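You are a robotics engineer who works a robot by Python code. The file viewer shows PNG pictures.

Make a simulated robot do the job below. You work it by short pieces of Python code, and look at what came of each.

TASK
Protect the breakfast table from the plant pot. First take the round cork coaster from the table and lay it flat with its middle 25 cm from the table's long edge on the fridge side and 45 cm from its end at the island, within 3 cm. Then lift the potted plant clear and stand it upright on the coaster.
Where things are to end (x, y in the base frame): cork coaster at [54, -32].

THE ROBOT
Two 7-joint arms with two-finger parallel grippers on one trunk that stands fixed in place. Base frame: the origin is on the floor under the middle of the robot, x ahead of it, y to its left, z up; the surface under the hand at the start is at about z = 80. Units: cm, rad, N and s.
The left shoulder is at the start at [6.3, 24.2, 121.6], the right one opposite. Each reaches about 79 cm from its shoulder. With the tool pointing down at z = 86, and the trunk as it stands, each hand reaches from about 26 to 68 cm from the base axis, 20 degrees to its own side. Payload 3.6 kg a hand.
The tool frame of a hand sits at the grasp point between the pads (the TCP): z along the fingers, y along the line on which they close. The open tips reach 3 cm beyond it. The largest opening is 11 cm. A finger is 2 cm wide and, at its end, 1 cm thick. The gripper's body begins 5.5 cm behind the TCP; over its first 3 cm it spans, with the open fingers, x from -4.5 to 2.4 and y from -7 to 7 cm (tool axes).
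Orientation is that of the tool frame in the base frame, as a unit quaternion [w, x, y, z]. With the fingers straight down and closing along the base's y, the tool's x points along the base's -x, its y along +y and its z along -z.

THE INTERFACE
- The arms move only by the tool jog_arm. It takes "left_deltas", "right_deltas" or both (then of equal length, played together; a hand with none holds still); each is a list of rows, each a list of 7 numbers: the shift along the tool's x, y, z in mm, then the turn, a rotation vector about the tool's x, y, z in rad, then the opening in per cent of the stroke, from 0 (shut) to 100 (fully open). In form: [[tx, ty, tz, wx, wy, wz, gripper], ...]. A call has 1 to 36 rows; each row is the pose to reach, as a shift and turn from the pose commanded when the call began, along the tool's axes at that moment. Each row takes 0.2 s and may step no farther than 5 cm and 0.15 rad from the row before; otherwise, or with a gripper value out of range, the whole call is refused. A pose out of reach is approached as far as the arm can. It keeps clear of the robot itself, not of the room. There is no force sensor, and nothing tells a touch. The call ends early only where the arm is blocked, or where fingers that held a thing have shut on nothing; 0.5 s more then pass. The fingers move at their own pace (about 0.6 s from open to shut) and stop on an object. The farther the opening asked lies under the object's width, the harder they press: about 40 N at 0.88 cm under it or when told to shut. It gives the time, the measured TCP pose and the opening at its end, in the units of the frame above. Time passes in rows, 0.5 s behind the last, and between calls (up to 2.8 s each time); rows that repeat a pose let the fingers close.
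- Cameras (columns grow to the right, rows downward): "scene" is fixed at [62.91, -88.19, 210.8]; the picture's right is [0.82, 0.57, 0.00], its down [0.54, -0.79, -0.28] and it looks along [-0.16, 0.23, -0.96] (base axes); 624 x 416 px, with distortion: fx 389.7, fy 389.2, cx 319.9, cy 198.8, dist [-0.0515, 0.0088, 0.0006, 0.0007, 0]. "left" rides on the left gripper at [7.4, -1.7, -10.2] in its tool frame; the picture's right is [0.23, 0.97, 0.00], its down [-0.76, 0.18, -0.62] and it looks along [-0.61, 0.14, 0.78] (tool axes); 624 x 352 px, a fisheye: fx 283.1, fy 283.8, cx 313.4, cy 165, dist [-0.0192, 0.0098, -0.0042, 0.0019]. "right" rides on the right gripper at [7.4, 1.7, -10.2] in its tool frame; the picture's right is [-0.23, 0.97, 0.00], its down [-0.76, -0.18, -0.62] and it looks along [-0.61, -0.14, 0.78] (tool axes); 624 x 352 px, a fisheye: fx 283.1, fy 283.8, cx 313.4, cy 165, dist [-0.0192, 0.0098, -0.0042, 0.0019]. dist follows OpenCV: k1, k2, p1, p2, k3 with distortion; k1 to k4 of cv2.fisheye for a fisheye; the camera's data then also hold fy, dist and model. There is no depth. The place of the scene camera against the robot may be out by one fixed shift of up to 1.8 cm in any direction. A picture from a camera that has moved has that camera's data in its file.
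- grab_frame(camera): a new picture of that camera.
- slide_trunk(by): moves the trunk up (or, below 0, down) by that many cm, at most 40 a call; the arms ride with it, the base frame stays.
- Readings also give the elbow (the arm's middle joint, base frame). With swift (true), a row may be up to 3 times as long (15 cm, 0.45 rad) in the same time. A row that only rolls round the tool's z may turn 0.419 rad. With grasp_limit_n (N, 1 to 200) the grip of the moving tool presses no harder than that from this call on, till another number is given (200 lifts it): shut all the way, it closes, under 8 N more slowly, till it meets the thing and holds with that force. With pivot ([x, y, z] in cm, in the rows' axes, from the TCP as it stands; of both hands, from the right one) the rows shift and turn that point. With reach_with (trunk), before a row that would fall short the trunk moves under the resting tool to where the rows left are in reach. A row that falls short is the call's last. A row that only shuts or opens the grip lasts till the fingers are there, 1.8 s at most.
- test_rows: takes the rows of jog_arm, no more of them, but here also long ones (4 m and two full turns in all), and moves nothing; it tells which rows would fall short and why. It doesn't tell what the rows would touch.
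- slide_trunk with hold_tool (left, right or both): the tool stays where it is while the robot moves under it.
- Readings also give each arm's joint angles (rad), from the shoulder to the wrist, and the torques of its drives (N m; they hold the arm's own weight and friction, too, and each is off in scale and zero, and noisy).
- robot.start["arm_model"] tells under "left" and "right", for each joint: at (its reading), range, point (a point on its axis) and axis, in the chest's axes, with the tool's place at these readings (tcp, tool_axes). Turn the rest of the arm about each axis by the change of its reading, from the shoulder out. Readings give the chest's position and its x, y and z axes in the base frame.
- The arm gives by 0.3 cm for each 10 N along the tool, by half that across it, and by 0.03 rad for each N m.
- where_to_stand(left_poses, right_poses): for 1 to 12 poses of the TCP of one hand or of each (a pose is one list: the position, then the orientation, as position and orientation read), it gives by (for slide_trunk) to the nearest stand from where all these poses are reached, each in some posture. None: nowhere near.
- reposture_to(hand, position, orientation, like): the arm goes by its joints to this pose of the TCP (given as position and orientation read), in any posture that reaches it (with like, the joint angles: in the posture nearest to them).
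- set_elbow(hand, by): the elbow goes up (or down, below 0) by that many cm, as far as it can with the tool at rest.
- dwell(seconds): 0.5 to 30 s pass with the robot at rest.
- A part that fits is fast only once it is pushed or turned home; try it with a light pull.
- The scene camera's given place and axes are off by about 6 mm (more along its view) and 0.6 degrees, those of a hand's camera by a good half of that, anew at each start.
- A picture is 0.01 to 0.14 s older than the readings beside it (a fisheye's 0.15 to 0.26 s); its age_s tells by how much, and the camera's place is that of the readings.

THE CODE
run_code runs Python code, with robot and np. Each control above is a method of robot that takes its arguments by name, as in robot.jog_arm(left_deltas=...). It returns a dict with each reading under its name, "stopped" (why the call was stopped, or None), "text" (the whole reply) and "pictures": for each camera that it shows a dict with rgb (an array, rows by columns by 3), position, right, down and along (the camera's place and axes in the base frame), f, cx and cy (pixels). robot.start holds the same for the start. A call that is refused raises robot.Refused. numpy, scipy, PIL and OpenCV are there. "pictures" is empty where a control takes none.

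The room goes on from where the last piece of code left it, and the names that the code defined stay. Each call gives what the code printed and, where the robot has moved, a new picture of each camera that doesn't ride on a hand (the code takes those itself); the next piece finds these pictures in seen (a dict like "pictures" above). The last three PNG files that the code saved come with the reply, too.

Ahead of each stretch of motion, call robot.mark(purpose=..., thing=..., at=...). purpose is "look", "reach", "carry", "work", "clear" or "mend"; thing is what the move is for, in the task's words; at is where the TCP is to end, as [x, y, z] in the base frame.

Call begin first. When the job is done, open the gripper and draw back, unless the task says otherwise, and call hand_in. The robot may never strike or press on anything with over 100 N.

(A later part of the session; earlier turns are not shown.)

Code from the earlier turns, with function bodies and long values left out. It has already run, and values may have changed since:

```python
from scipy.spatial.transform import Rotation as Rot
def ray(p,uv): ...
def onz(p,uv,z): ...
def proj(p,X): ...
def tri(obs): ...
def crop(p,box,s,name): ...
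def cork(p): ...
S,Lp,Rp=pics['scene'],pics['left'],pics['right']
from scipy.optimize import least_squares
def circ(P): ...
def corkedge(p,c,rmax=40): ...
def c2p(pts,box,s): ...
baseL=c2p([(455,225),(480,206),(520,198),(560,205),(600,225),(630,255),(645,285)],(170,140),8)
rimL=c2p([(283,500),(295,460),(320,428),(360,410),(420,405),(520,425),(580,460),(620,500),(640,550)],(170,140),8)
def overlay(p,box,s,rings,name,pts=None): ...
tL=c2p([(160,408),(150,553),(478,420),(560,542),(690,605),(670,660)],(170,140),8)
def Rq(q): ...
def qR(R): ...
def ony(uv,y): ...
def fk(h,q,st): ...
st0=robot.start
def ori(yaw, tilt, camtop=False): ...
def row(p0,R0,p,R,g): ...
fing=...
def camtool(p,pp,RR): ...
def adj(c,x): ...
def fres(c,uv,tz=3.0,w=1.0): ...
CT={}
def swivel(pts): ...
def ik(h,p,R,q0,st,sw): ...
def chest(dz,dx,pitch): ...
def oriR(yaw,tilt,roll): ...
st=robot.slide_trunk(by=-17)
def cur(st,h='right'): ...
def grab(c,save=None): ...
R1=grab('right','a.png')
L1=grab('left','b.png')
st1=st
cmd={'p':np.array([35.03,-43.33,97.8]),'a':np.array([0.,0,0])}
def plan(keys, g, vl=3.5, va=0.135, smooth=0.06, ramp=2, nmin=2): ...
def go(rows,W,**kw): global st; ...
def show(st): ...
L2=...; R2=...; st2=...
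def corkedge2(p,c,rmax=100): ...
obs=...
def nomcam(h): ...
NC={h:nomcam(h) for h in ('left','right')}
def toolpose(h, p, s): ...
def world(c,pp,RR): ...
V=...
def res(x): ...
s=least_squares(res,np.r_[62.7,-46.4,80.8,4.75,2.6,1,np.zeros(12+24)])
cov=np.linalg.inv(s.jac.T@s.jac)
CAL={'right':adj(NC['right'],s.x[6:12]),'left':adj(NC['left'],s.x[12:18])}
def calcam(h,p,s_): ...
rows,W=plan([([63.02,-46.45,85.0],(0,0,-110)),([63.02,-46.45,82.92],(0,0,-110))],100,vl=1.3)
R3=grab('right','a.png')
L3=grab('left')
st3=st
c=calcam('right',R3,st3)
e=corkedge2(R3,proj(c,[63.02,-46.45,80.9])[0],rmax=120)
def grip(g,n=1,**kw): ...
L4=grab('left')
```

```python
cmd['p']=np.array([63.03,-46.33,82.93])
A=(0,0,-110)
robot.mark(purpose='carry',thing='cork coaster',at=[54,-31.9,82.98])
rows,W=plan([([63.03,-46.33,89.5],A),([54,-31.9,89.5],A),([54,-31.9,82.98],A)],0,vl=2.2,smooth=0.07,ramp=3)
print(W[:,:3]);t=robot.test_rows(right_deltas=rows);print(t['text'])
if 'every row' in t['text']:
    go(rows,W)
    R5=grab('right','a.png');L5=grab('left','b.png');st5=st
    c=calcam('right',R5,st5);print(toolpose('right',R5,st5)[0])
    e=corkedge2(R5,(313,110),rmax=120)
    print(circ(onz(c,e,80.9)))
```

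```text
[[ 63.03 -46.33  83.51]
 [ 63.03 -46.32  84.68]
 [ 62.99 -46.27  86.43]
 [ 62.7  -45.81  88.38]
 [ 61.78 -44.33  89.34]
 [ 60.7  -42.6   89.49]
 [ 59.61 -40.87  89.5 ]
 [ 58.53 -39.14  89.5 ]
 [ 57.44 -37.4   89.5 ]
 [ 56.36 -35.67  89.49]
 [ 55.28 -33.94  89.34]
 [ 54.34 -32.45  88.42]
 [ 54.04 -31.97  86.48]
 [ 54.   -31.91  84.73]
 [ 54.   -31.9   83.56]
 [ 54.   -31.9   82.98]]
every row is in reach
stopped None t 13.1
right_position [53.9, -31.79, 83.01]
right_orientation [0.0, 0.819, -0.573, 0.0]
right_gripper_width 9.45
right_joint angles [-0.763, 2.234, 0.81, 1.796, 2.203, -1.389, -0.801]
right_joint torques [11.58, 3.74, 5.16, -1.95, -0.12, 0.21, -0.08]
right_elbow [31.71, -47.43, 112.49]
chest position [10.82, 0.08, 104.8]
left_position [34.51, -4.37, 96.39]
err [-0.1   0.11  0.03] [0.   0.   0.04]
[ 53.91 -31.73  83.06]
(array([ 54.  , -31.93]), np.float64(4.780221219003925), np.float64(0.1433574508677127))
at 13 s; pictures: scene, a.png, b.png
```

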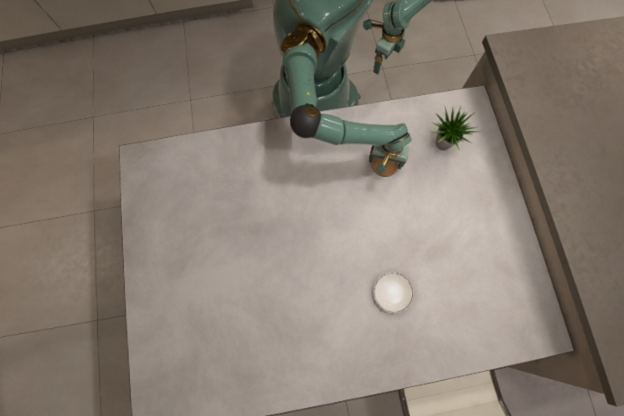

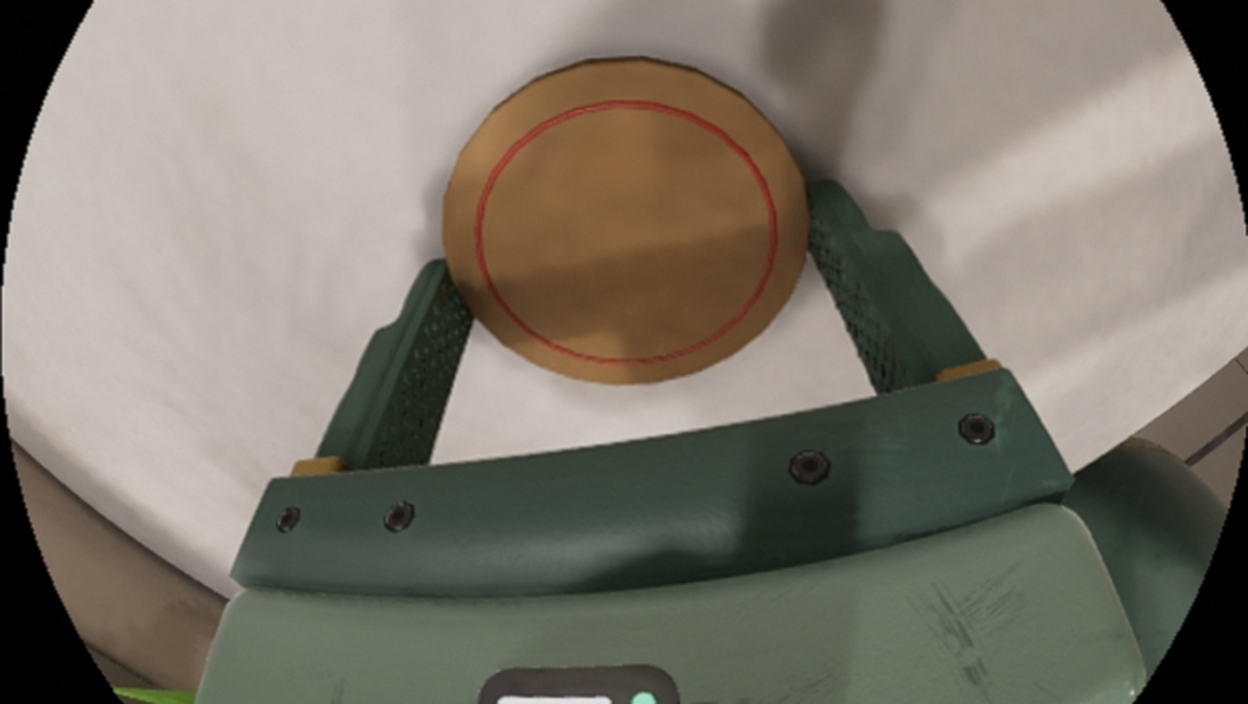

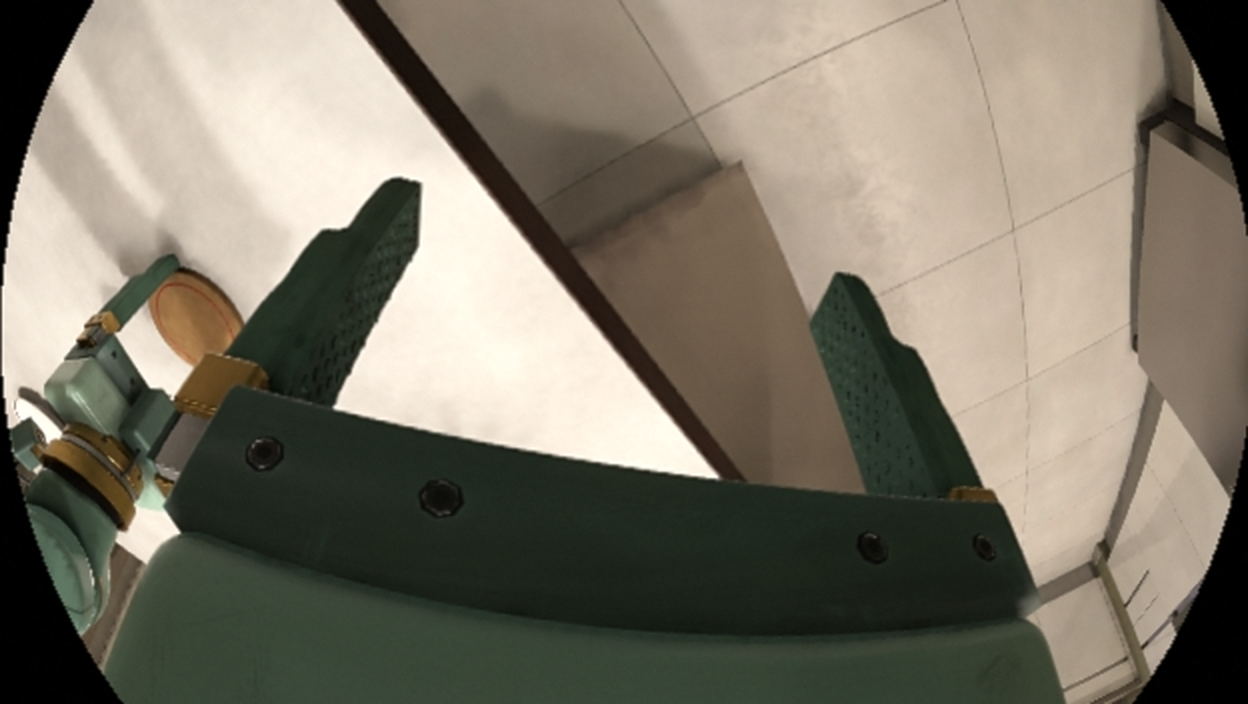

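```python
cL=calcam('left',Lp,st0)
print(circ(onz(cL,baseL,80.35)),[ (z,circ(onz(cL,rimL,z))[:2]) for z in (89,89.5)])
pot=np.array([66.8,-13.1]);YAW=22;G=(YAW,80,-180);RG=oriR(*G);print(RG)
gp=np.r_[pot,86.6]-0.8*RG[:,2];pre=gp-9.5*RG[:,2];print(gp,pre)
cmd['p']=np.array([53.93,-31.8,83.0])
keys=[([53.93,-31.8,88],A),([54.5,-22.5,90.5],(YAW*.7,62,-160)),(pre,G)]
rows,W=plan(keys,100,vl=2.5,smooth=0.04)
hp=np.array([[1,6.5,2.6],[1,-6.5,2.6],[-1,6.5,2.6],[-1,-6.5,2.6],[2.4,7,-5.5],[2.4,-7,-5.5],[-4.5,7,-5.5],[-4.5,-7,-5.5],[9,3.5,-9],[9,0,-9],[2.4,7,-11],[2.4,-7,-11]])
q=np.array(st['right_joint angles']);sw=swivel(fk('right',q,st)[2]);print(sw)
for x in W:
    R=oriR(*x[3:]);P=x[:3]+hp@R.T;q,e=ik('right',x[:3],R,q,st,sw);pts=fk('right',q,st)[2]
    print(x,'minz %.1f minr %.1f'%(P[:,2].min(),np.linalg.norm(P[P[:,2]>91][:,:2]-pot,axis=1).min()),q,pts[3],pts[5])
print(robot.test_rows(right_deltas=rows)['text'])
R0=oriR(*cmd['a'])
more=[gp,gp+[0,0,7],np.r_[54,-32,93.6]-0.8*RG[:,2],np.r_[54,-32,87.2]-0.8*RG[:,2],np.r_[54,-32,87.2]-9*RG[:,2]]
print(robot.test_rows(right_deltas=rows+[row(cmd['p'],R0,p,RG,100) for p in more])['text'])
for p in more:
    q,e=ik('right',p,RG,q,st,sw);pts=fk('right',q,st)[2];print(q,pts[3],pts[5])
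```

```text
(array([ 67.02, -12.98]), np.float64(2.7700671940316974), np.float64(0.02942864042105542)) [(89, (array([ 67.42, -13.07]), np.float64(4.327475636794343))), (89.5, (array([ 66.84, -12.97]), np.float64(4.264431573678044)))]
[[ 0.16  0.37  0.91]
 [ 0.07 -0.93  0.37]
 [ 0.98 -0.   -0.17]]
[ 66.07 -13.4   86.74] [ 57.4  -16.9   88.39]
116.12439823064724
[  53.93  -31.8    83.96    0.      0.01 -110.01] minz 81.4 minr 19.3 [-0.74  2.23  0.8   1.8   2.23 -1.4  -0.8 ] [ 31.71 -47.35 113.06] [ 53.93 -31.79 102.96]
[  53.93  -31.77   85.88    0.05    0.22 -110.18] minz 83.3 minr 14.4 [-0.68  2.24  0.79  1.8   2.27 -1.44 -0.81] [ 31.25 -47.3  114.12] [ 53.86 -31.76 104.88]
[  53.96  -31.29   87.92    0.84    3.37 -112.72] minz 84.9 minr 14.2 [-0.6   2.23  0.77  1.85  2.26 -1.41 -0.84] [ 30.35 -47.42 115.4 ] [ 52.84 -31.3  106.89]
[  54.01  -30.53   88.33    2.11    8.48 -116.84] minz 84.8 minr 14.0 [-0.56  2.22  0.74  1.92  2.15 -1.32 -0.89] [ 29.58 -47.76 115.86] [ 51.21 -30.62 107.13]
[  54.05  -29.76   88.55    3.38   13.59 -120.96] minz 84.6 minr 14.2 [-0.53  2.2   0.72  2.    2.03 -1.24 -0.93] [ 28.91 -48.1  116.12] [ 49.6  -30.01 107.02]
[  54.1   -28.99   88.75    4.65   18.72 -125.1 ] minz 84.4 minr 14.6 [-0.5   2.19  0.7   2.06  1.9  -1.16 -0.95] [ 28.31 -48.42 116.26] [ 48.02 -29.48 106.75]
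[  54.15  -28.22   88.96    5.93   23.86 -129.24] minz 84.3 minr 15.0 [-0.48  2.17  0.67  2.13  1.76 -1.09 -0.96] [ 27.8  -48.73 116.3 ] [ 46.5  -29.   106.34]
[  54.2   -27.45   89.17    7.21   29.01 -133.4 ] minz 84.3 minr 14.7 [-0.46  2.16  0.65  2.19  1.6  -1.03 -0.96] [ 27.38 -49.01 116.22] [ 45.05 -28.59 105.78]
[  54.24  -26.67   89.38    8.49   34.19 -137.58] minz 84.3 minr 14.6 [-0.46  2.15  0.63  2.25  1.43 -0.98 -0.94] [ 27.08 -49.27 116.04] [ 43.68 -28.24 105.09]
[  54.29  -25.89   89.59    9.79   39.4  -141.77] minz 84.5 minr 14.7 [-0.46  2.14  0.62  2.3   1.25 -0.95 -0.9 ] [ 26.9  -49.52 115.74] [ 42.4  -27.93 104.27]
[  54.34  -25.11   89.8    11.09   44.63 -145.99] minz 84.8 minr 10.6 [-0.47  2.12  0.6   2.34  1.06 -0.94 -0.86] [ 26.85 -49.73 115.32] [ 41.23 -27.66 103.32]
[  54.39  -24.31   90.01   12.39   49.9  -150.24] minz 85.2 minr 10.4 [-0.5   2.12  0.59  2.38  0.87 -0.94 -0.81] [ 26.94 -49.91 114.76] [ 40.19 -27.43 102.25]
[  54.44  -23.51   90.22   13.72   55.2  -154.53] minz 85.7 minr 10.4 [-0.53  2.11  0.59  2.41  0.68 -0.96 -0.76] [ 27.18 -50.05 114.08] [ 39.28 -27.21 101.06]
[  54.6   -22.62   90.32   15.1    60.41 -158.95] minz 86.2 minr 10.4 [-0.59  2.11  0.6   2.43  0.5  -1.   -0.72] [ 27.71 -50.06 113.2 ] [ 38.64 -26.91  99.69]
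[  55.07  -21.44   90.07   16.63   65.25 -163.71] minz 86.5 minr 10.2 [-0.69  2.12  0.64  2.42  0.33 -1.04 -0.7 ] [ 28.83 -49.77 112.03] [ 38.53 -26.37  98.02]
[  55.76  -20.06   89.58   18.27   69.84 -168.71] minz 86.0 minr 16.9 [-0.8   2.15  0.69  2.39  0.18 -1.09 -0.7 ] [ 30.29 -49.18 110.65] [ 38.82 -25.65  96.12]
[  56.5   -18.64   89.04   19.96   74.42 -173.8 ] minz 85.5 minr 16.8 [-0.9   2.19  0.73  2.35  0.04 -1.14 -0.7 ] [ 31.76 -48.43 109.19] [ 39.29 -24.88  94.14]
[  57.09  -17.48   88.61   21.31   78.13 -177.92] minz 85.1 minr 16.7 [-0.98  2.22  0.76  2.31 -0.06 -1.18 -0.7 ] [ 32.9  -47.71 107.99] [ 39.77 -24.24  92.51]
[  57.4   -16.9    88.39   22.     80.   -180.  ] minz 84.9 minr 16.7 [-1.02  2.24  0.77  2.29 -0.11 -1.2  -0.71] [ 33.46 -47.32 107.38] [ 40.04 -23.91  91.68]
every row is in reach
every row is in reach
[-1.13  2.45  0.91  1.93 -0.1  -1.03 -0.69] [ 38.18 -42.21 105.88] [ 48.72 -20.4   90.03]
[-0.94  2.42  0.92  2.02  0.07 -0.97 -0.8 ] [ 36.8  -43.07 110.52] [ 48.72 -20.4   97.03]
[ 0.25  1.84 -0.39  2.35 -0.65 -0.56 -0.62] [ 15.77 -54.45 111.26] [ 35.92 -39.3   97.03]
[-0.25  1.72 -0.07  2.26 -0.82 -0.64 -0.58] [ 17.53 -54.93 106.61] [ 35.92 -39.3   90.63]
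[ 1.3   1.86 -1.64  2.41 -1.17 -0.5  -0.44] [  7.34 -54.77 107.49] [ 28.43 -42.33  92.05]
at 13 s; pictures: scene
```

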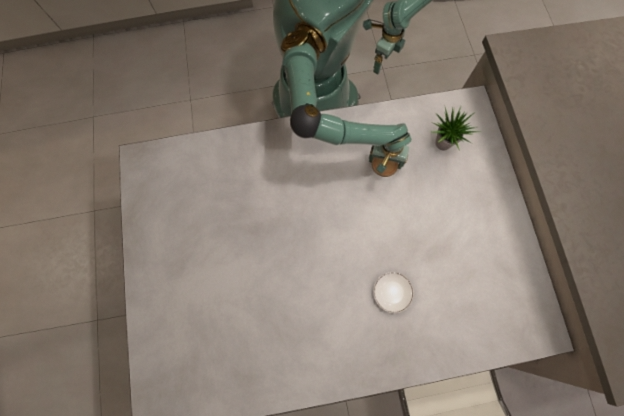

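```python
robot.mark(purpose='clear',thing='cork coaster',at=[53.93,-31.8,87.5])
rows,W=plan([([53.93,-31.8,87.5],A)],100,vl=2.5)
go([[0,0,0,0,0,0,100]]+rows,W)
R6=grab('right');st6=st
c=calcam('right',R6,st6);e=corkedge2(R6,proj(c,[54,-32,80.9])[0],rmax=120);co=circ(onz(c,e,80.9));print('coaster',co)
pot=np.array([67.0,-13.0]);gp=np.r_[pot,86.6]-0.8*RG[:,2];pre=gp-9.5*RG[:,2]
if st['stopped'] is None and abs(co[1]-4.78)<0.2:
    robot.mark(purpose='reach',thing='potted plant',at=[float(v) for v in gp])
    rows,W=plan([([53.8,-23,90],(YAW*.7,62,-160)),(pre,G)],100,vl=2.5,smooth=0.06)
    t=robot.test_rows(right_deltas=rows);print(len(rows),t['text'])
    if 'every row' in t['text']:
        go(rows,W)
        R7=grab('right','a.png');L7=grab('left','b.png');st7=st
```

```text
stopped None t 15.2
right_position [54.06, -31.82, 87.29]
right_orientation [0.0, 0.819, -0.573, 0.0]
right_gripper_width 11.01
right_joint angles [-0.654, 2.238, 0.805, 1.796, 2.314, -1.485, -0.792]
right_joint torques [12.89, 4.34, 5.84, -2.34, -0.01, 0.02, -0.09]
right_elbow [30.8, -47.33, 114.39]
chest position [10.73, 0.01, 104.79]
left_position [34.57, -4.38, 96.37]
err [ 0.13 -0.02 -0.21] [0.   0.   0.04]
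coaster (array([ 53.98, -31.95]), np.float64(4.799570962498935), np.float64(0.014209666999172817))
17 every row is in reach
stopped None t 19.1
right_position [57.66, -16.74, 88.16]
right_orientation [-0.124, 0.753, 0.147, 0.63]
right_gripper_width 11.01
right_joint angles [-0.965, 2.286, 0.71, 2.288, -0.103, -1.223, -0.639]
right_joint torques [12.38, 1.37, 5.31, 0.89, -0.62, -0.77, -0.11]
right_elbow [34.17, -46.6, 108.4]
chest position [10.72, 0.01, 104.81]
left_position [34.56, -4.38, 96.38]
err [ 0.06  0.06 -0.23] [0.03 0.17 0.17]
at 19 s; pictures: scene, a.png, b.png
```

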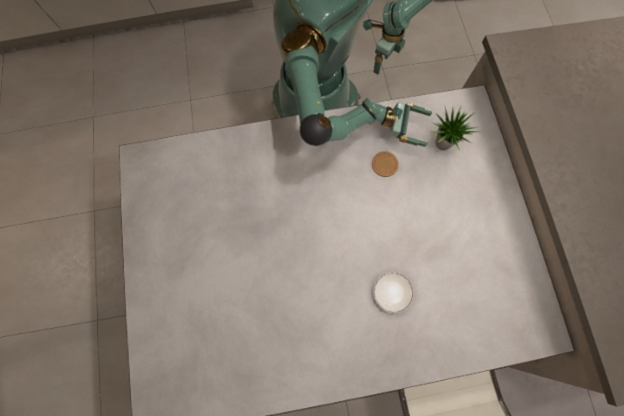

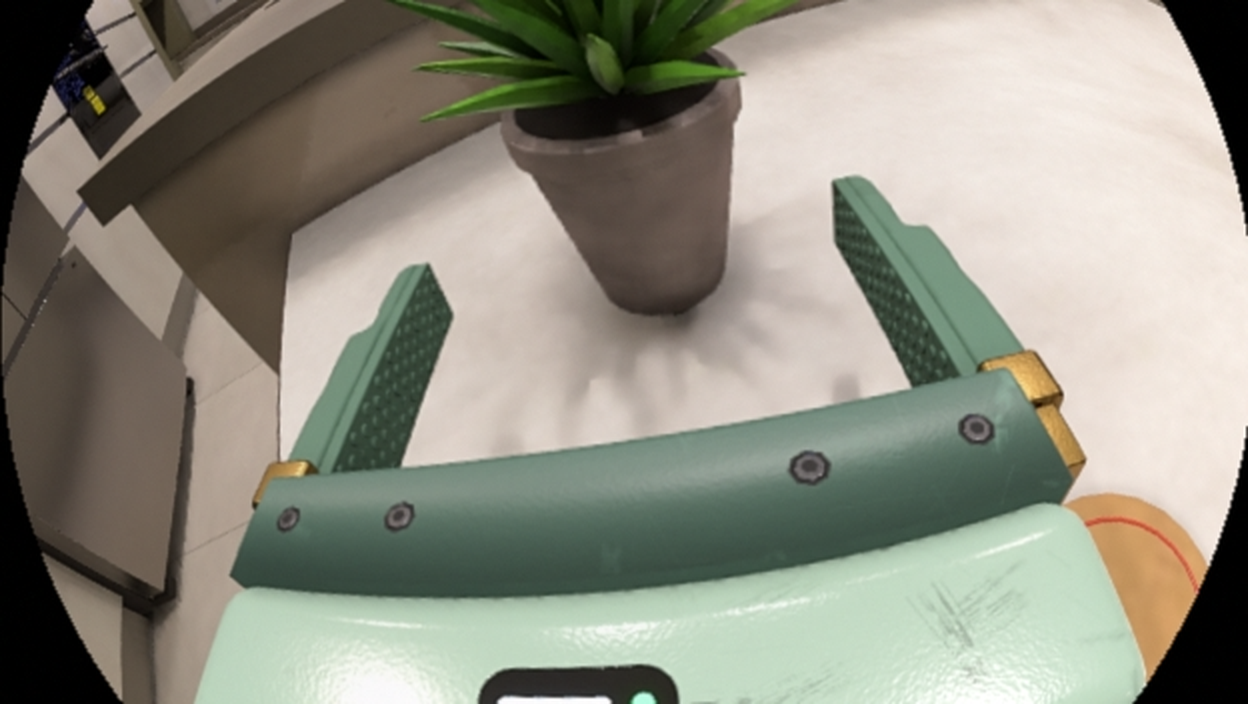

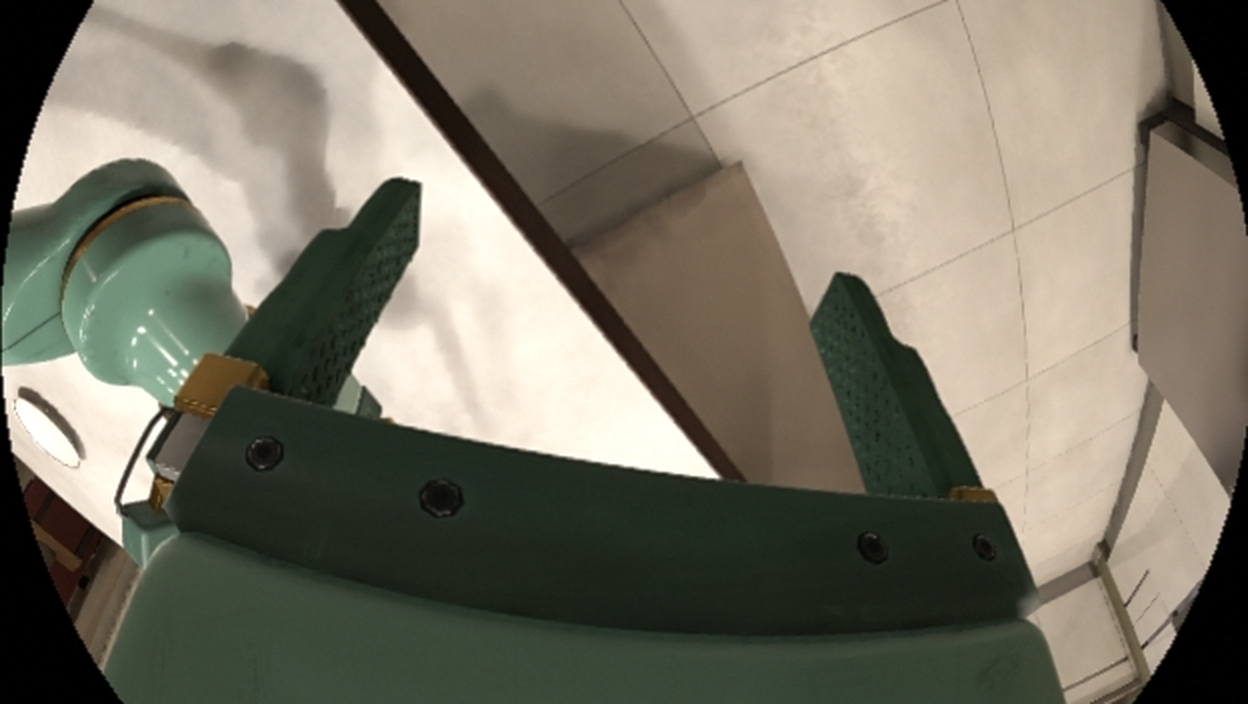

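```python
c7=calcam('right',R7,st7);print(toolpose('right',R7,st7)[0],c7['position'])
overlay(c7,(190,0,410,175),5,[(67,-13,80.35,2.77),(67,-13,89.35,4.28)],'a.png')
crop(R7,(190,0,410,175),5,'b.png')
print('corner',tri([(c7,(145.5,117)),(calcam('right',Rp,st0),(568,137)),(cL,(373.5,204.5)),(calcam('right',R1,st1),(607.5,181))]))
crop(R1,(520,215,600,315),10,'c.png')
```

```text
[ 57.53 -16.64  88.33] [ 49.84 -21.52  97.36]
corner (array([68.13, 17.24, 80.56]), [np.float64(0.40587823558971514), np.float64(0.11549382017084872), np.float64(0.10812142612330597), np.float64(0.22405323239678862)])
at 19 s; pictures: a.png, b.png, c.png
```

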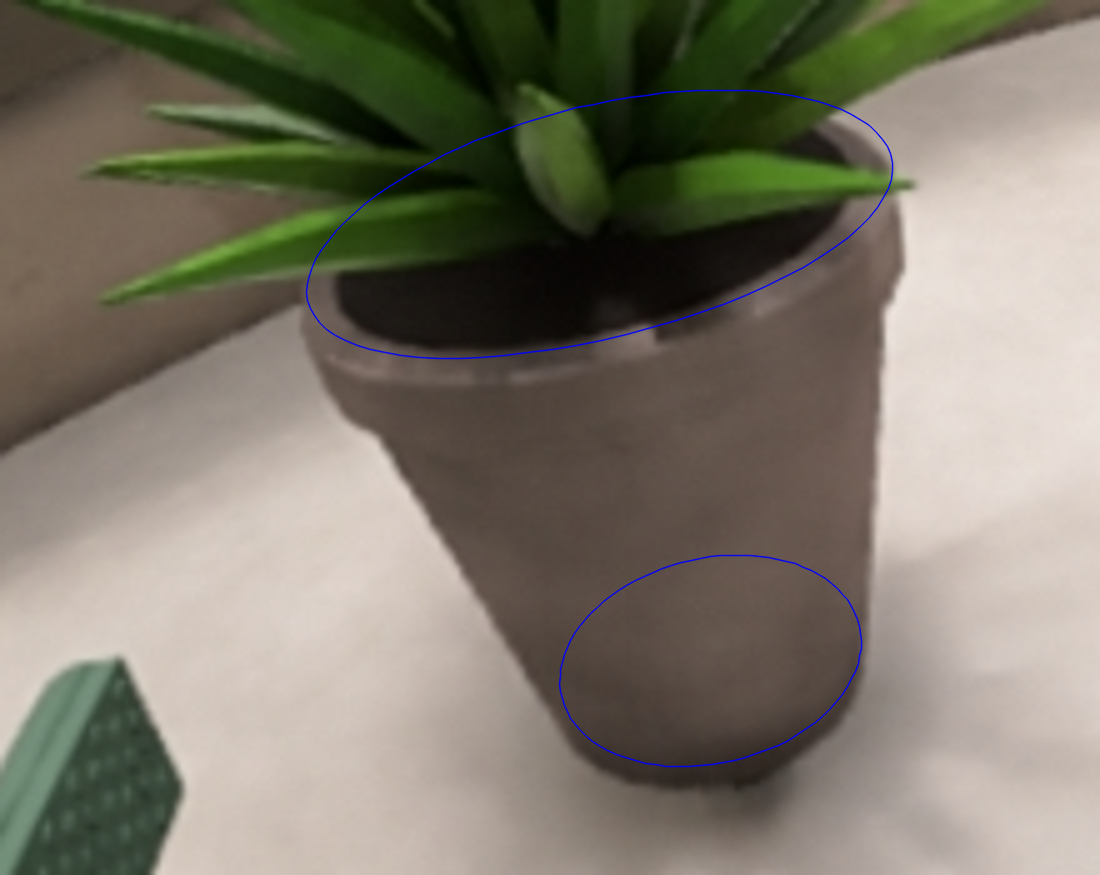

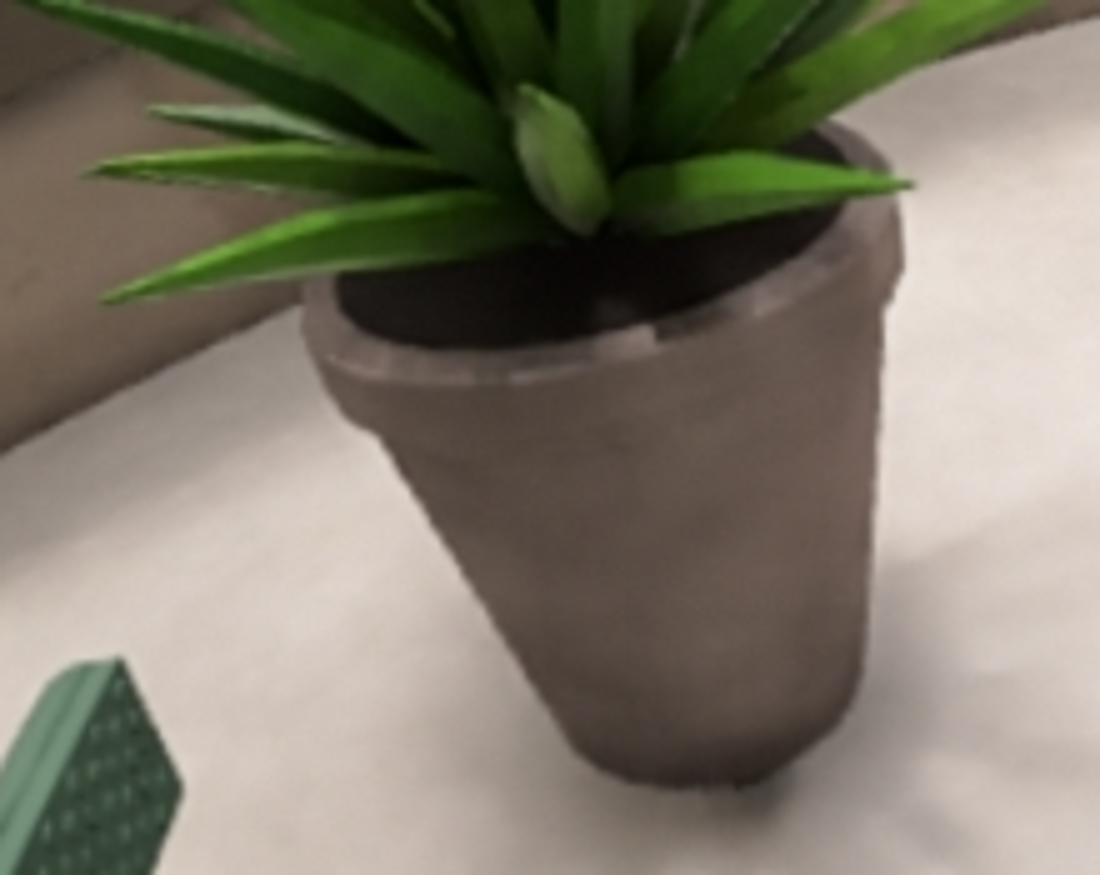

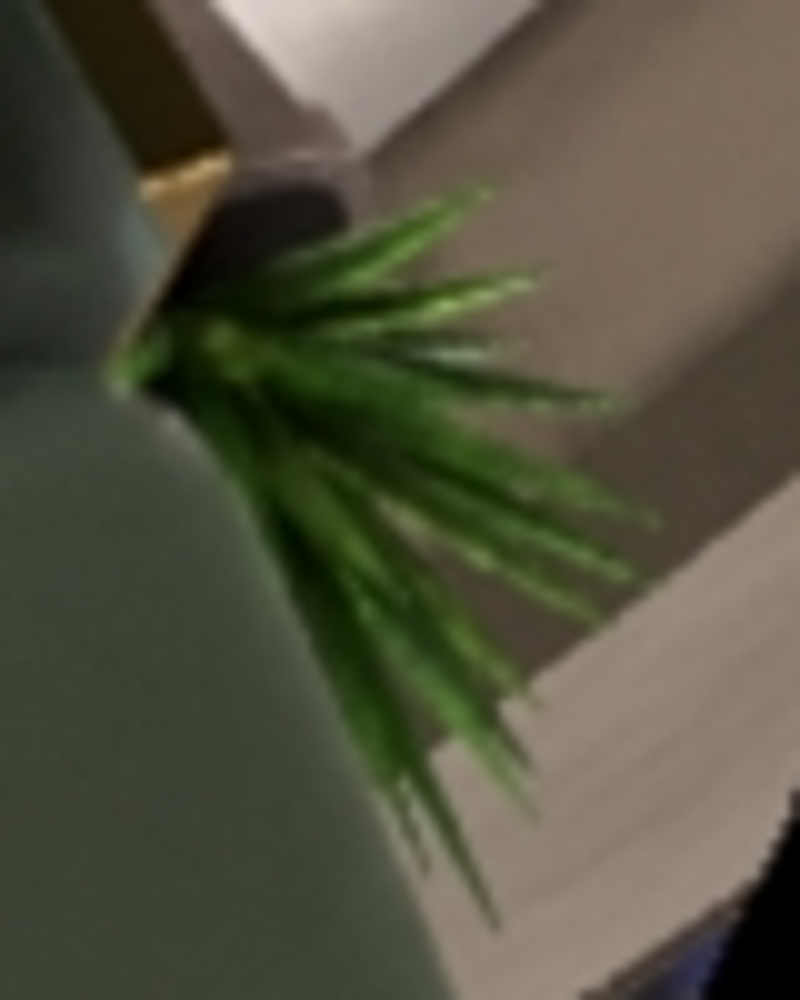

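```python
base7=c2p([(575,750),(600,770),(640,785),(700,788),(750,782),(790,763),(835,730),(858,690)],(190,0),5)
rim7=c2p([(302,315),(315,350),(350,372),(420,384),(520,381),(600,365),(680,342),(760,314),(830,275),(880,230),(895,190),(880,155),(845,125)],(190,0),5)
for z in (80.1,80.35):print(z,circ(onz(c7,base7,z)),circ(onz(cL,baseL,z)))
for z in (88.8,89,89.2,89.4):print(z,circ(onz(c7,rim7,z)),circ(onz(cL,rimL,z)))
def tang(c,uv,ax):
    d=ray(c,uv);o=c['position'];t=((ax-o[:2])@d[:,:2].T)/(d[:,:2]**2).sum(1);P=o+d*t[:,None]
    return np.c_[np.linalg.norm(P[:,:2]-ax,axis=1),P[:,2]]
print(tang(c7,c2p([(378,437),(885,310),(440,535),(878,450),(520,660),(868,620)],(190,0),5),np.array([66.75,-13.05])))
cR1=calcam('right',R1,st1)
for a,b,l in (((525,88),(215,335),(560,542)),((915,185),(108,378),(160,408)),((100,302),(495,187),(478,420))):
    X,e=tri([(c7,c2p([a],(190,0),5)[0]),(cR1,c2p([b],(520,215),10)[0])]);print(X,e)
    for l in tL:
        X,e=tri([(c7,c2p([a],(190,0),5)[0]),(cL,l)])
        if e[0]<0.25: print('   L',X,e[0])
gp=np.r_[66.75,-13.05,86.2]-0.9*RG[:,2]
for X in ([60.96,-18.86,92.86],[59.7,-17.8,97.2],[58.9,-12,93.3],[60.3,-11,98]): print((np.array(X)-gp)@RG)
```

```text
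80.1 (array([ 66.73, -13.05]), np.float64(2.8160910177941365), np.float64(0.023423230396114356)) (array([ 67.25, -13.02]), np.float64(2.7861830896884143), np.float64(0.02959985247661195))
80.35 (array([ 66.48, -13.17]), np.float64(2.7753026721752305), np.float64(0.023083967634037774)) (array([ 67.02, -12.98]), np.float64(2.7700671940316974), np.float64(0.02942864042105542))
88.8 (array([ 67.49, -12.63]), np.float64(4.525449897587714), np.float64(0.03203976163496114)) (array([ 67.65, -13.11]), np.float64(4.352693262040794), np.float64(0.028973401263031516))
89 (array([ 67.08, -12.84]), np.float64(4.419719904516317), np.float64(0.03129120318170016)) (array([ 67.42, -13.07]), np.float64(4.327475636794343), np.float64(0.02880554188695901))
89.2 (array([ 66.67, -13.05]), np.float64(4.313989911443973), np.float64(0.03054264472844322)) (array([ 67.19, -13.03]), np.float64(4.302258011547631), np.float64(0.028637682510894786))
89.4 (array([ 66.25, -13.25]), np.float64(4.208259918373621), np.float64(0.029794086275182513)) (array([ 66.95, -12.99]), np.float64(4.277040386301082), np.float64(0.02846982313482783))
[[ 3.94 87.05]
 [ 3.9  87.03]
 [ 3.61 84.95]
 [ 3.51 84.47]
 [ 3.12 81.9 ]
 [ 2.97 80.84]]
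[ 64.36 -14.02  91.75] [np.float64(0.44605730921662873), np.float64(0.4460573092166256)]
[ 60.17 -19.24  92.95] [np.float64(0.32750700385554193), np.float64(0.3275070038555398)]
   L [ 61.58 -18.98  92.06] 0.13897764878876362
[ 54.58 -16.38  95.15] [np.float64(0.23150969231216376), np.float64(0.23150969231218177)]
   L [ 58.92 -11.92  92.91] 0.24703975136942027
[ 5.25  3.22 -7.69]
[ 9.39  1.76 -9.2 ]
[ 5.8  -3.91 -7.11]
[10.72 -4.32 -6.28]
at 19 s; pictures: none, as the robot has not moved
```

```python
pot=np.array([66.65,-13.08]);gp=np.r_[pot,85.95]-0.7*RG[:,2]
cmd['p']=np.array([57.58,-16.72,88.3])
robot.mark(purpose='reach',thing='potted plant',at=[float(v) for v in gp])
rows,W=plan([(gp,G)],100,vl=2.0)
t=robot.test_rows(right_deltas=rows);print(len(rows),t['text'])
if 'every row' in t['text']:
    go(rows,W)
    R8=grab('right','a.png');st8=st
    c8=calcam('right',R8,st8)
    overlay(c8,(170,0,470,220),4,[(*pot,80.2,2.8),(*pot,89.2,4.31)],'b.png')
    S8=grab('scene');crop(S8,(340,80,500,190),7,'c.png')
```

```text
7 every row is in reach
stopped None t 21.0
right_position [65.92, -13.34, 86.0]
right_orientation [-0.124, 0.753, 0.147, 0.629]
right_gripper_width 11.01
right_joint angles [-1.061, 2.513, 0.787, 1.934, -0.11, -1.084, -0.555]
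right_joint torques [15.59, 1.29, 5.67, -1.03, -0.52, -0.62, -0.14]
right_elbow [38.88, -40.87, 107.43]
chest position [10.73, 0.02, 104.81]
left_position [34.57, -4.37, 96.37]
err [-0.09 -0.   -0.07] [0.01 0.26 0.18]
at 21 s; pictures: scene, a.png, b.png, c.png
```

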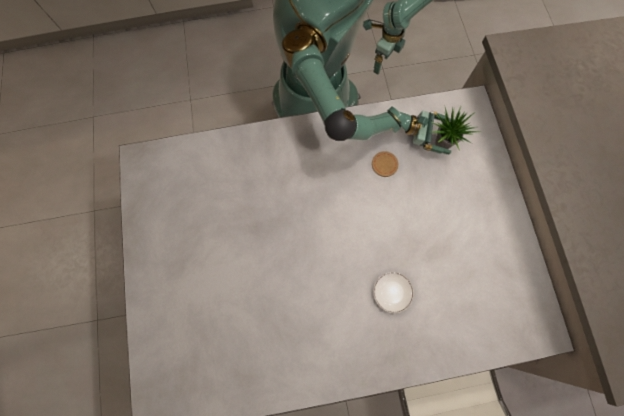

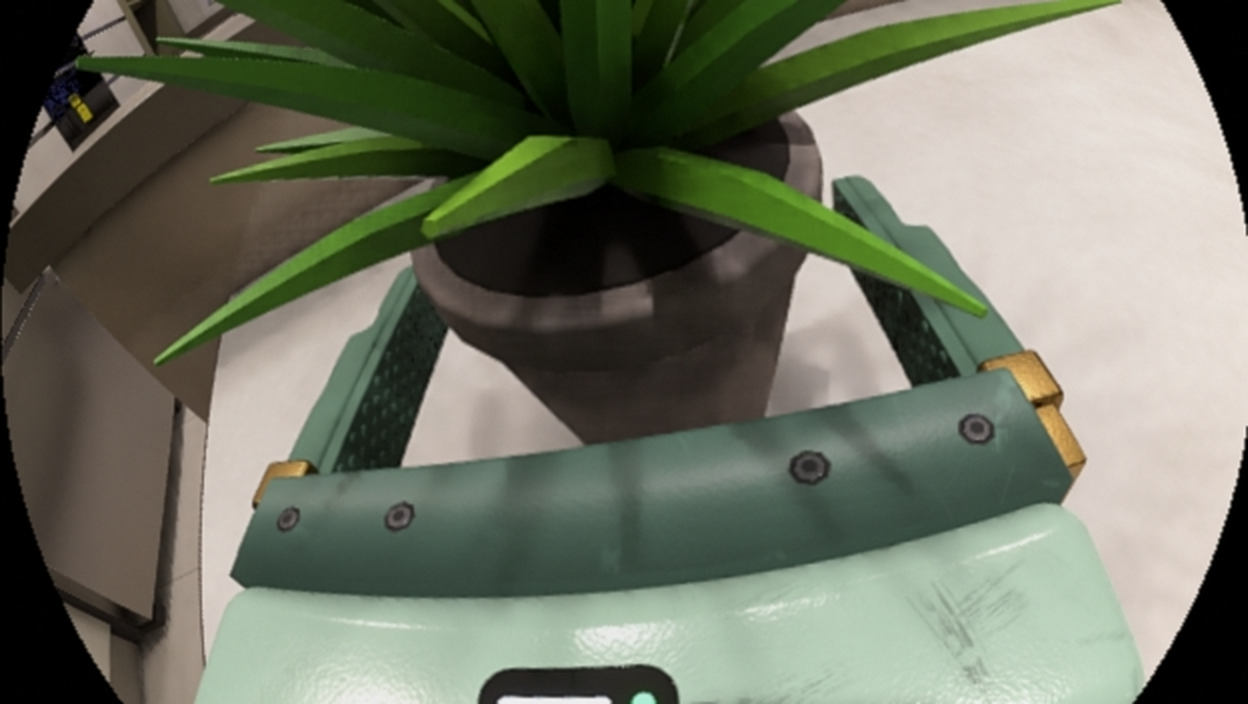

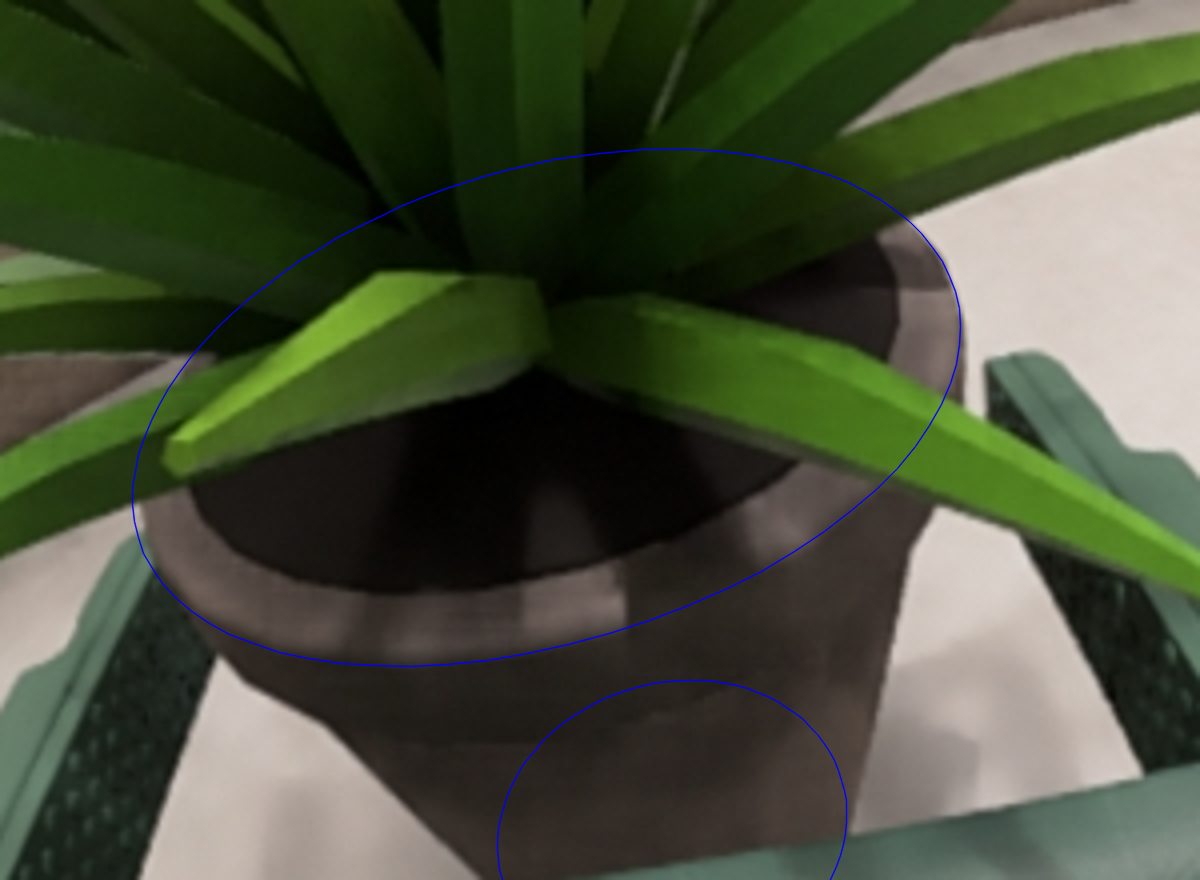

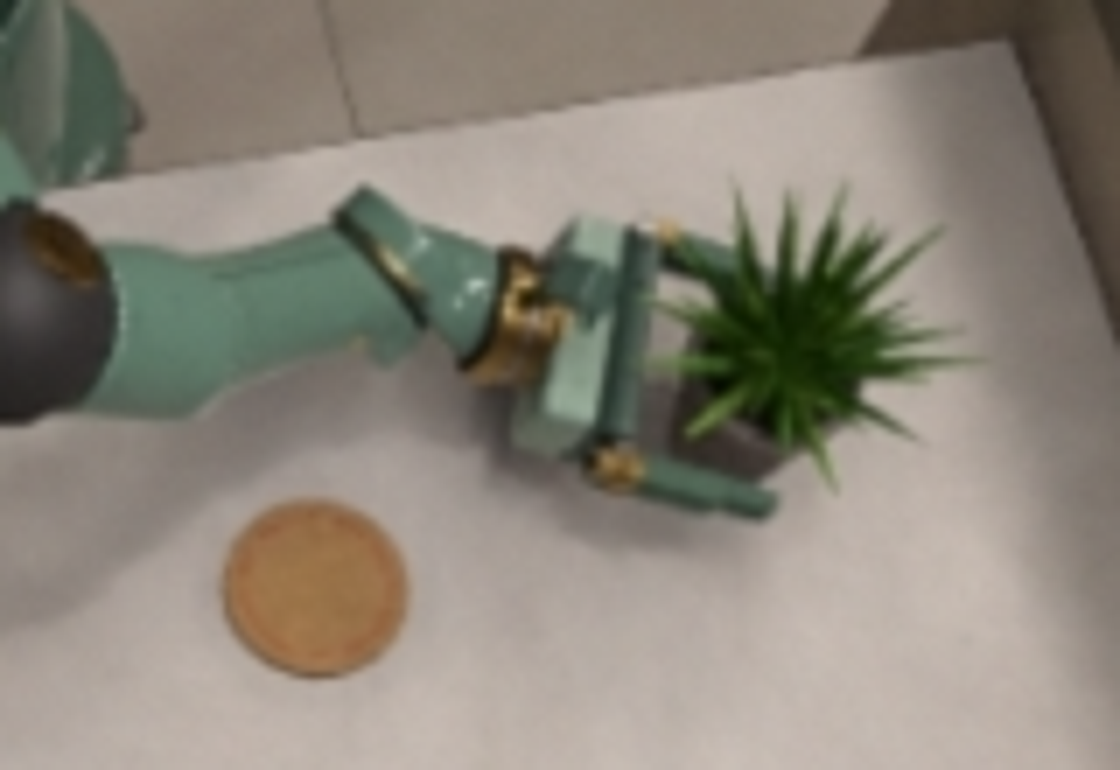

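```python
grip(0,grasp_limit_n=28)
R9=grab('right','a.png');st9=st
c9=calcam('right',R9,st9);print(toolpose('right',R9,st9)[0])
overlay(c9,(170,0,470,220),4,[(*pot,80.2,2.8),(*pot,89.2,4.31)],'b.png')
```

```text
stopped None t 22.7
right_position [65.97, -13.36, 86.02]
right_orientation [-0.122, 0.754, 0.146, 0.629]
right_gripper_width 7.76
right_joint angles [-1.058, 2.515, 0.785, 1.932, -0.108, -1.08, -0.557]
right_joint torques [16.18, 0.36, 5.92, -0.87, -0.66, -0.89, -0.11]
right_elbow [39.32, -40.7, 107.73]
chest position [10.73, 0.02, 104.81]
left_position [34.57, -4.37, 96.37]
err [-0.04 -0.02 -0.05] [-0.11  0.31 -0.07]
[ 65.89 -13.31  86.12]
at 23 s; pictures: scene, a.png, b.png
```

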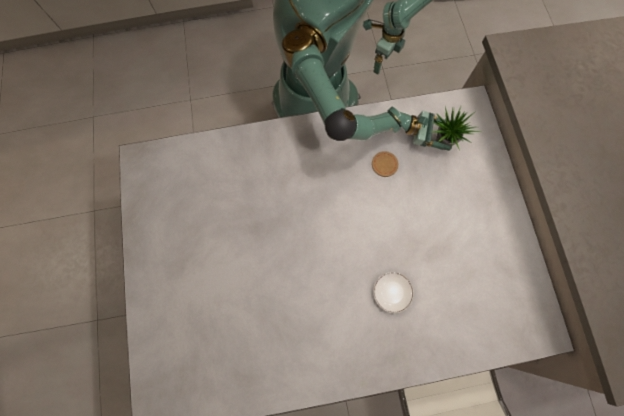

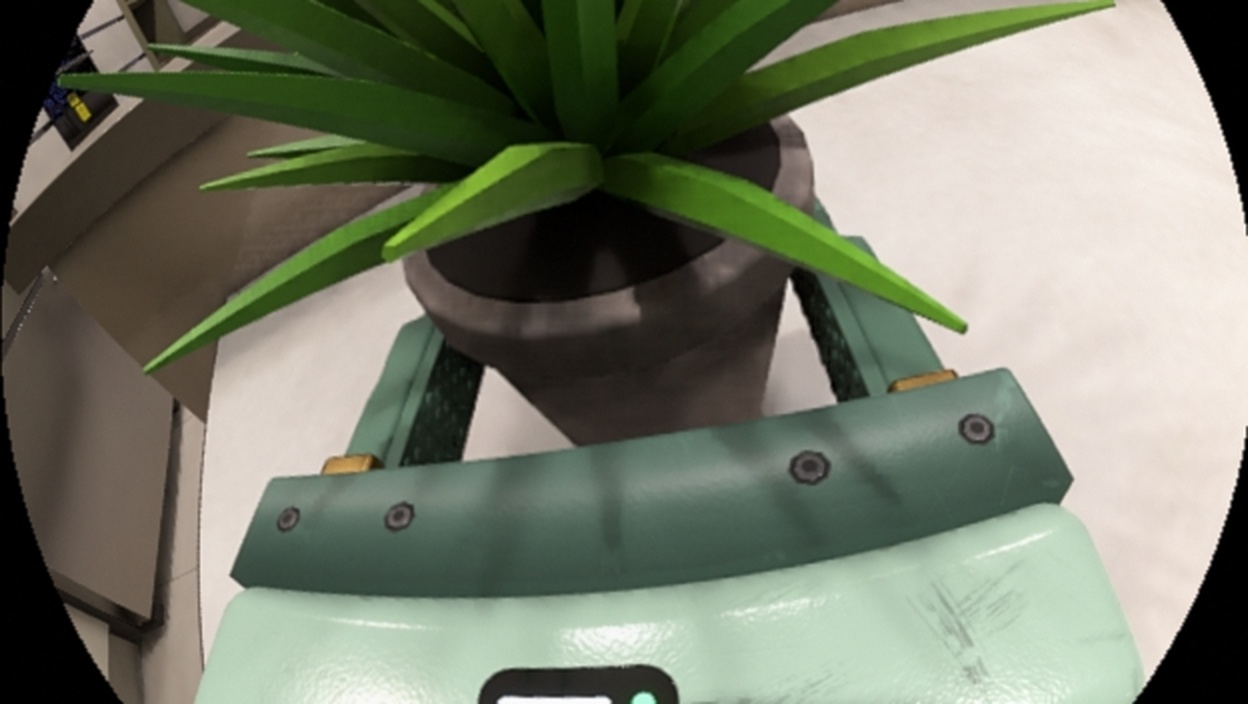

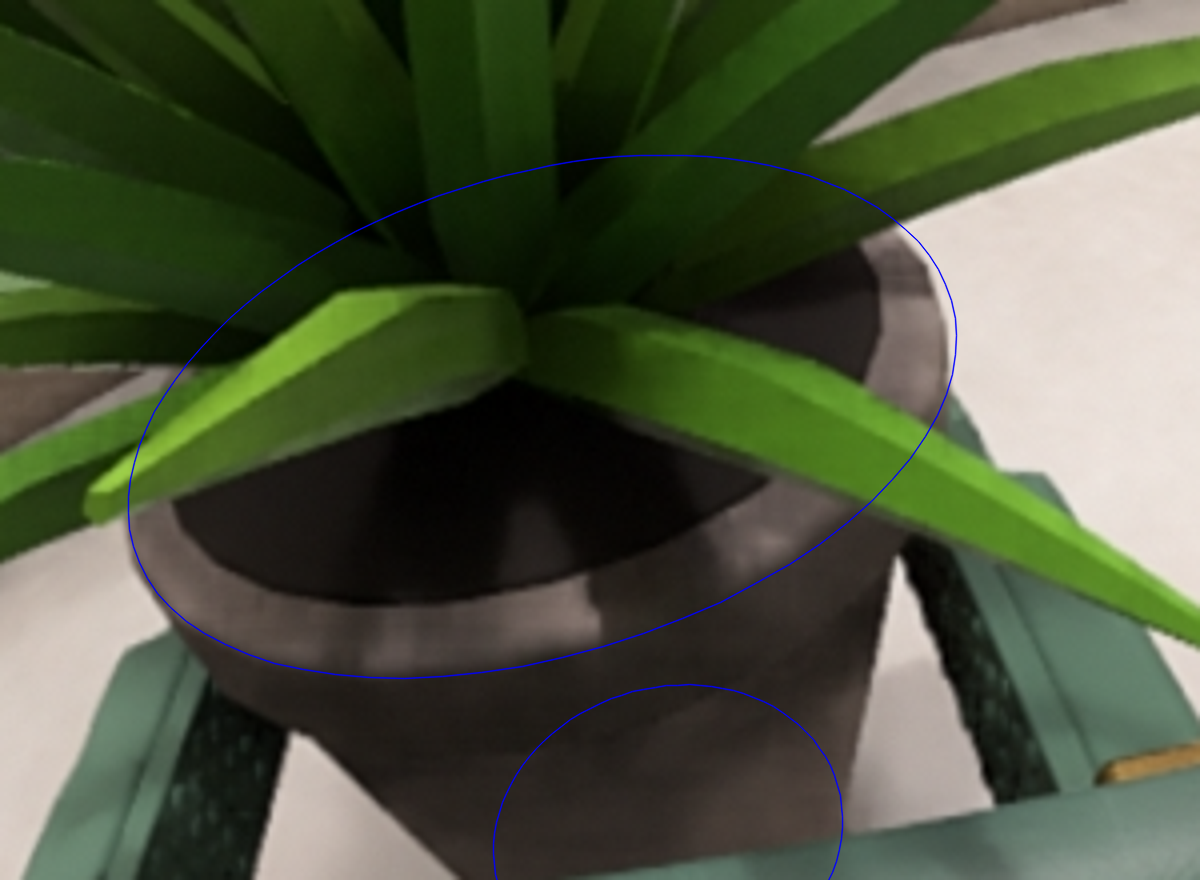

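```python
cmd['p']=np.array([65.94,-13.33,86.07])
place=np.r_[np.array([53.98,-31.95])-0.72*RG[:2,2],86.65]
robot.mark(purpose='carry',thing='potted plant',at=[float(v) for v in place])
rows,W=plan([(np.r_[cmd['p'][:2],94.5],G),(np.r_[place[:2],94.5],G),(place+[0,0,2.0],G)],0,vl=2.2,smooth=0.06,ramp=3)
t=robot.test_rows(right_deltas=rows);print(len(rows),t['text'])
if 'every row' in t['text']:
    go(rows,W)
    R10=grab('right','a.png');L10=grab('left','b.png');st10=st
    S10=grab('scene');crop(S10,(300,100,460,210),7,'c.png')
    print(toolpose('right',R10,st10)[0])
```

```text
19 every row is in reach
stopped None t 26.9
right_position [53.23, -32.03, 88.56]
right_orientation [-0.122, 0.752, 0.147, 0.631]
right_gripper_width 7.77
right_joint angles [-0.173, 1.306, 0.14, 2.283, -0.044, -0.312, -1.744]
right_joint torques [6.31, 8.64, 7.3, 2.9, -0.46, 0.35, -0.11]
right_elbow [11.58, -54.33, 95.89]
chest position [10.72, 0.05, 104.84]
left_position [34.57, -4.4, 96.37]
err [-0.09  0.19 -0.09] [-0.12 -0.02  0.02]
[ 53.25 -32.04  88.67]
at 27 s; pictures: scene, a.png, b.png, c.png
```

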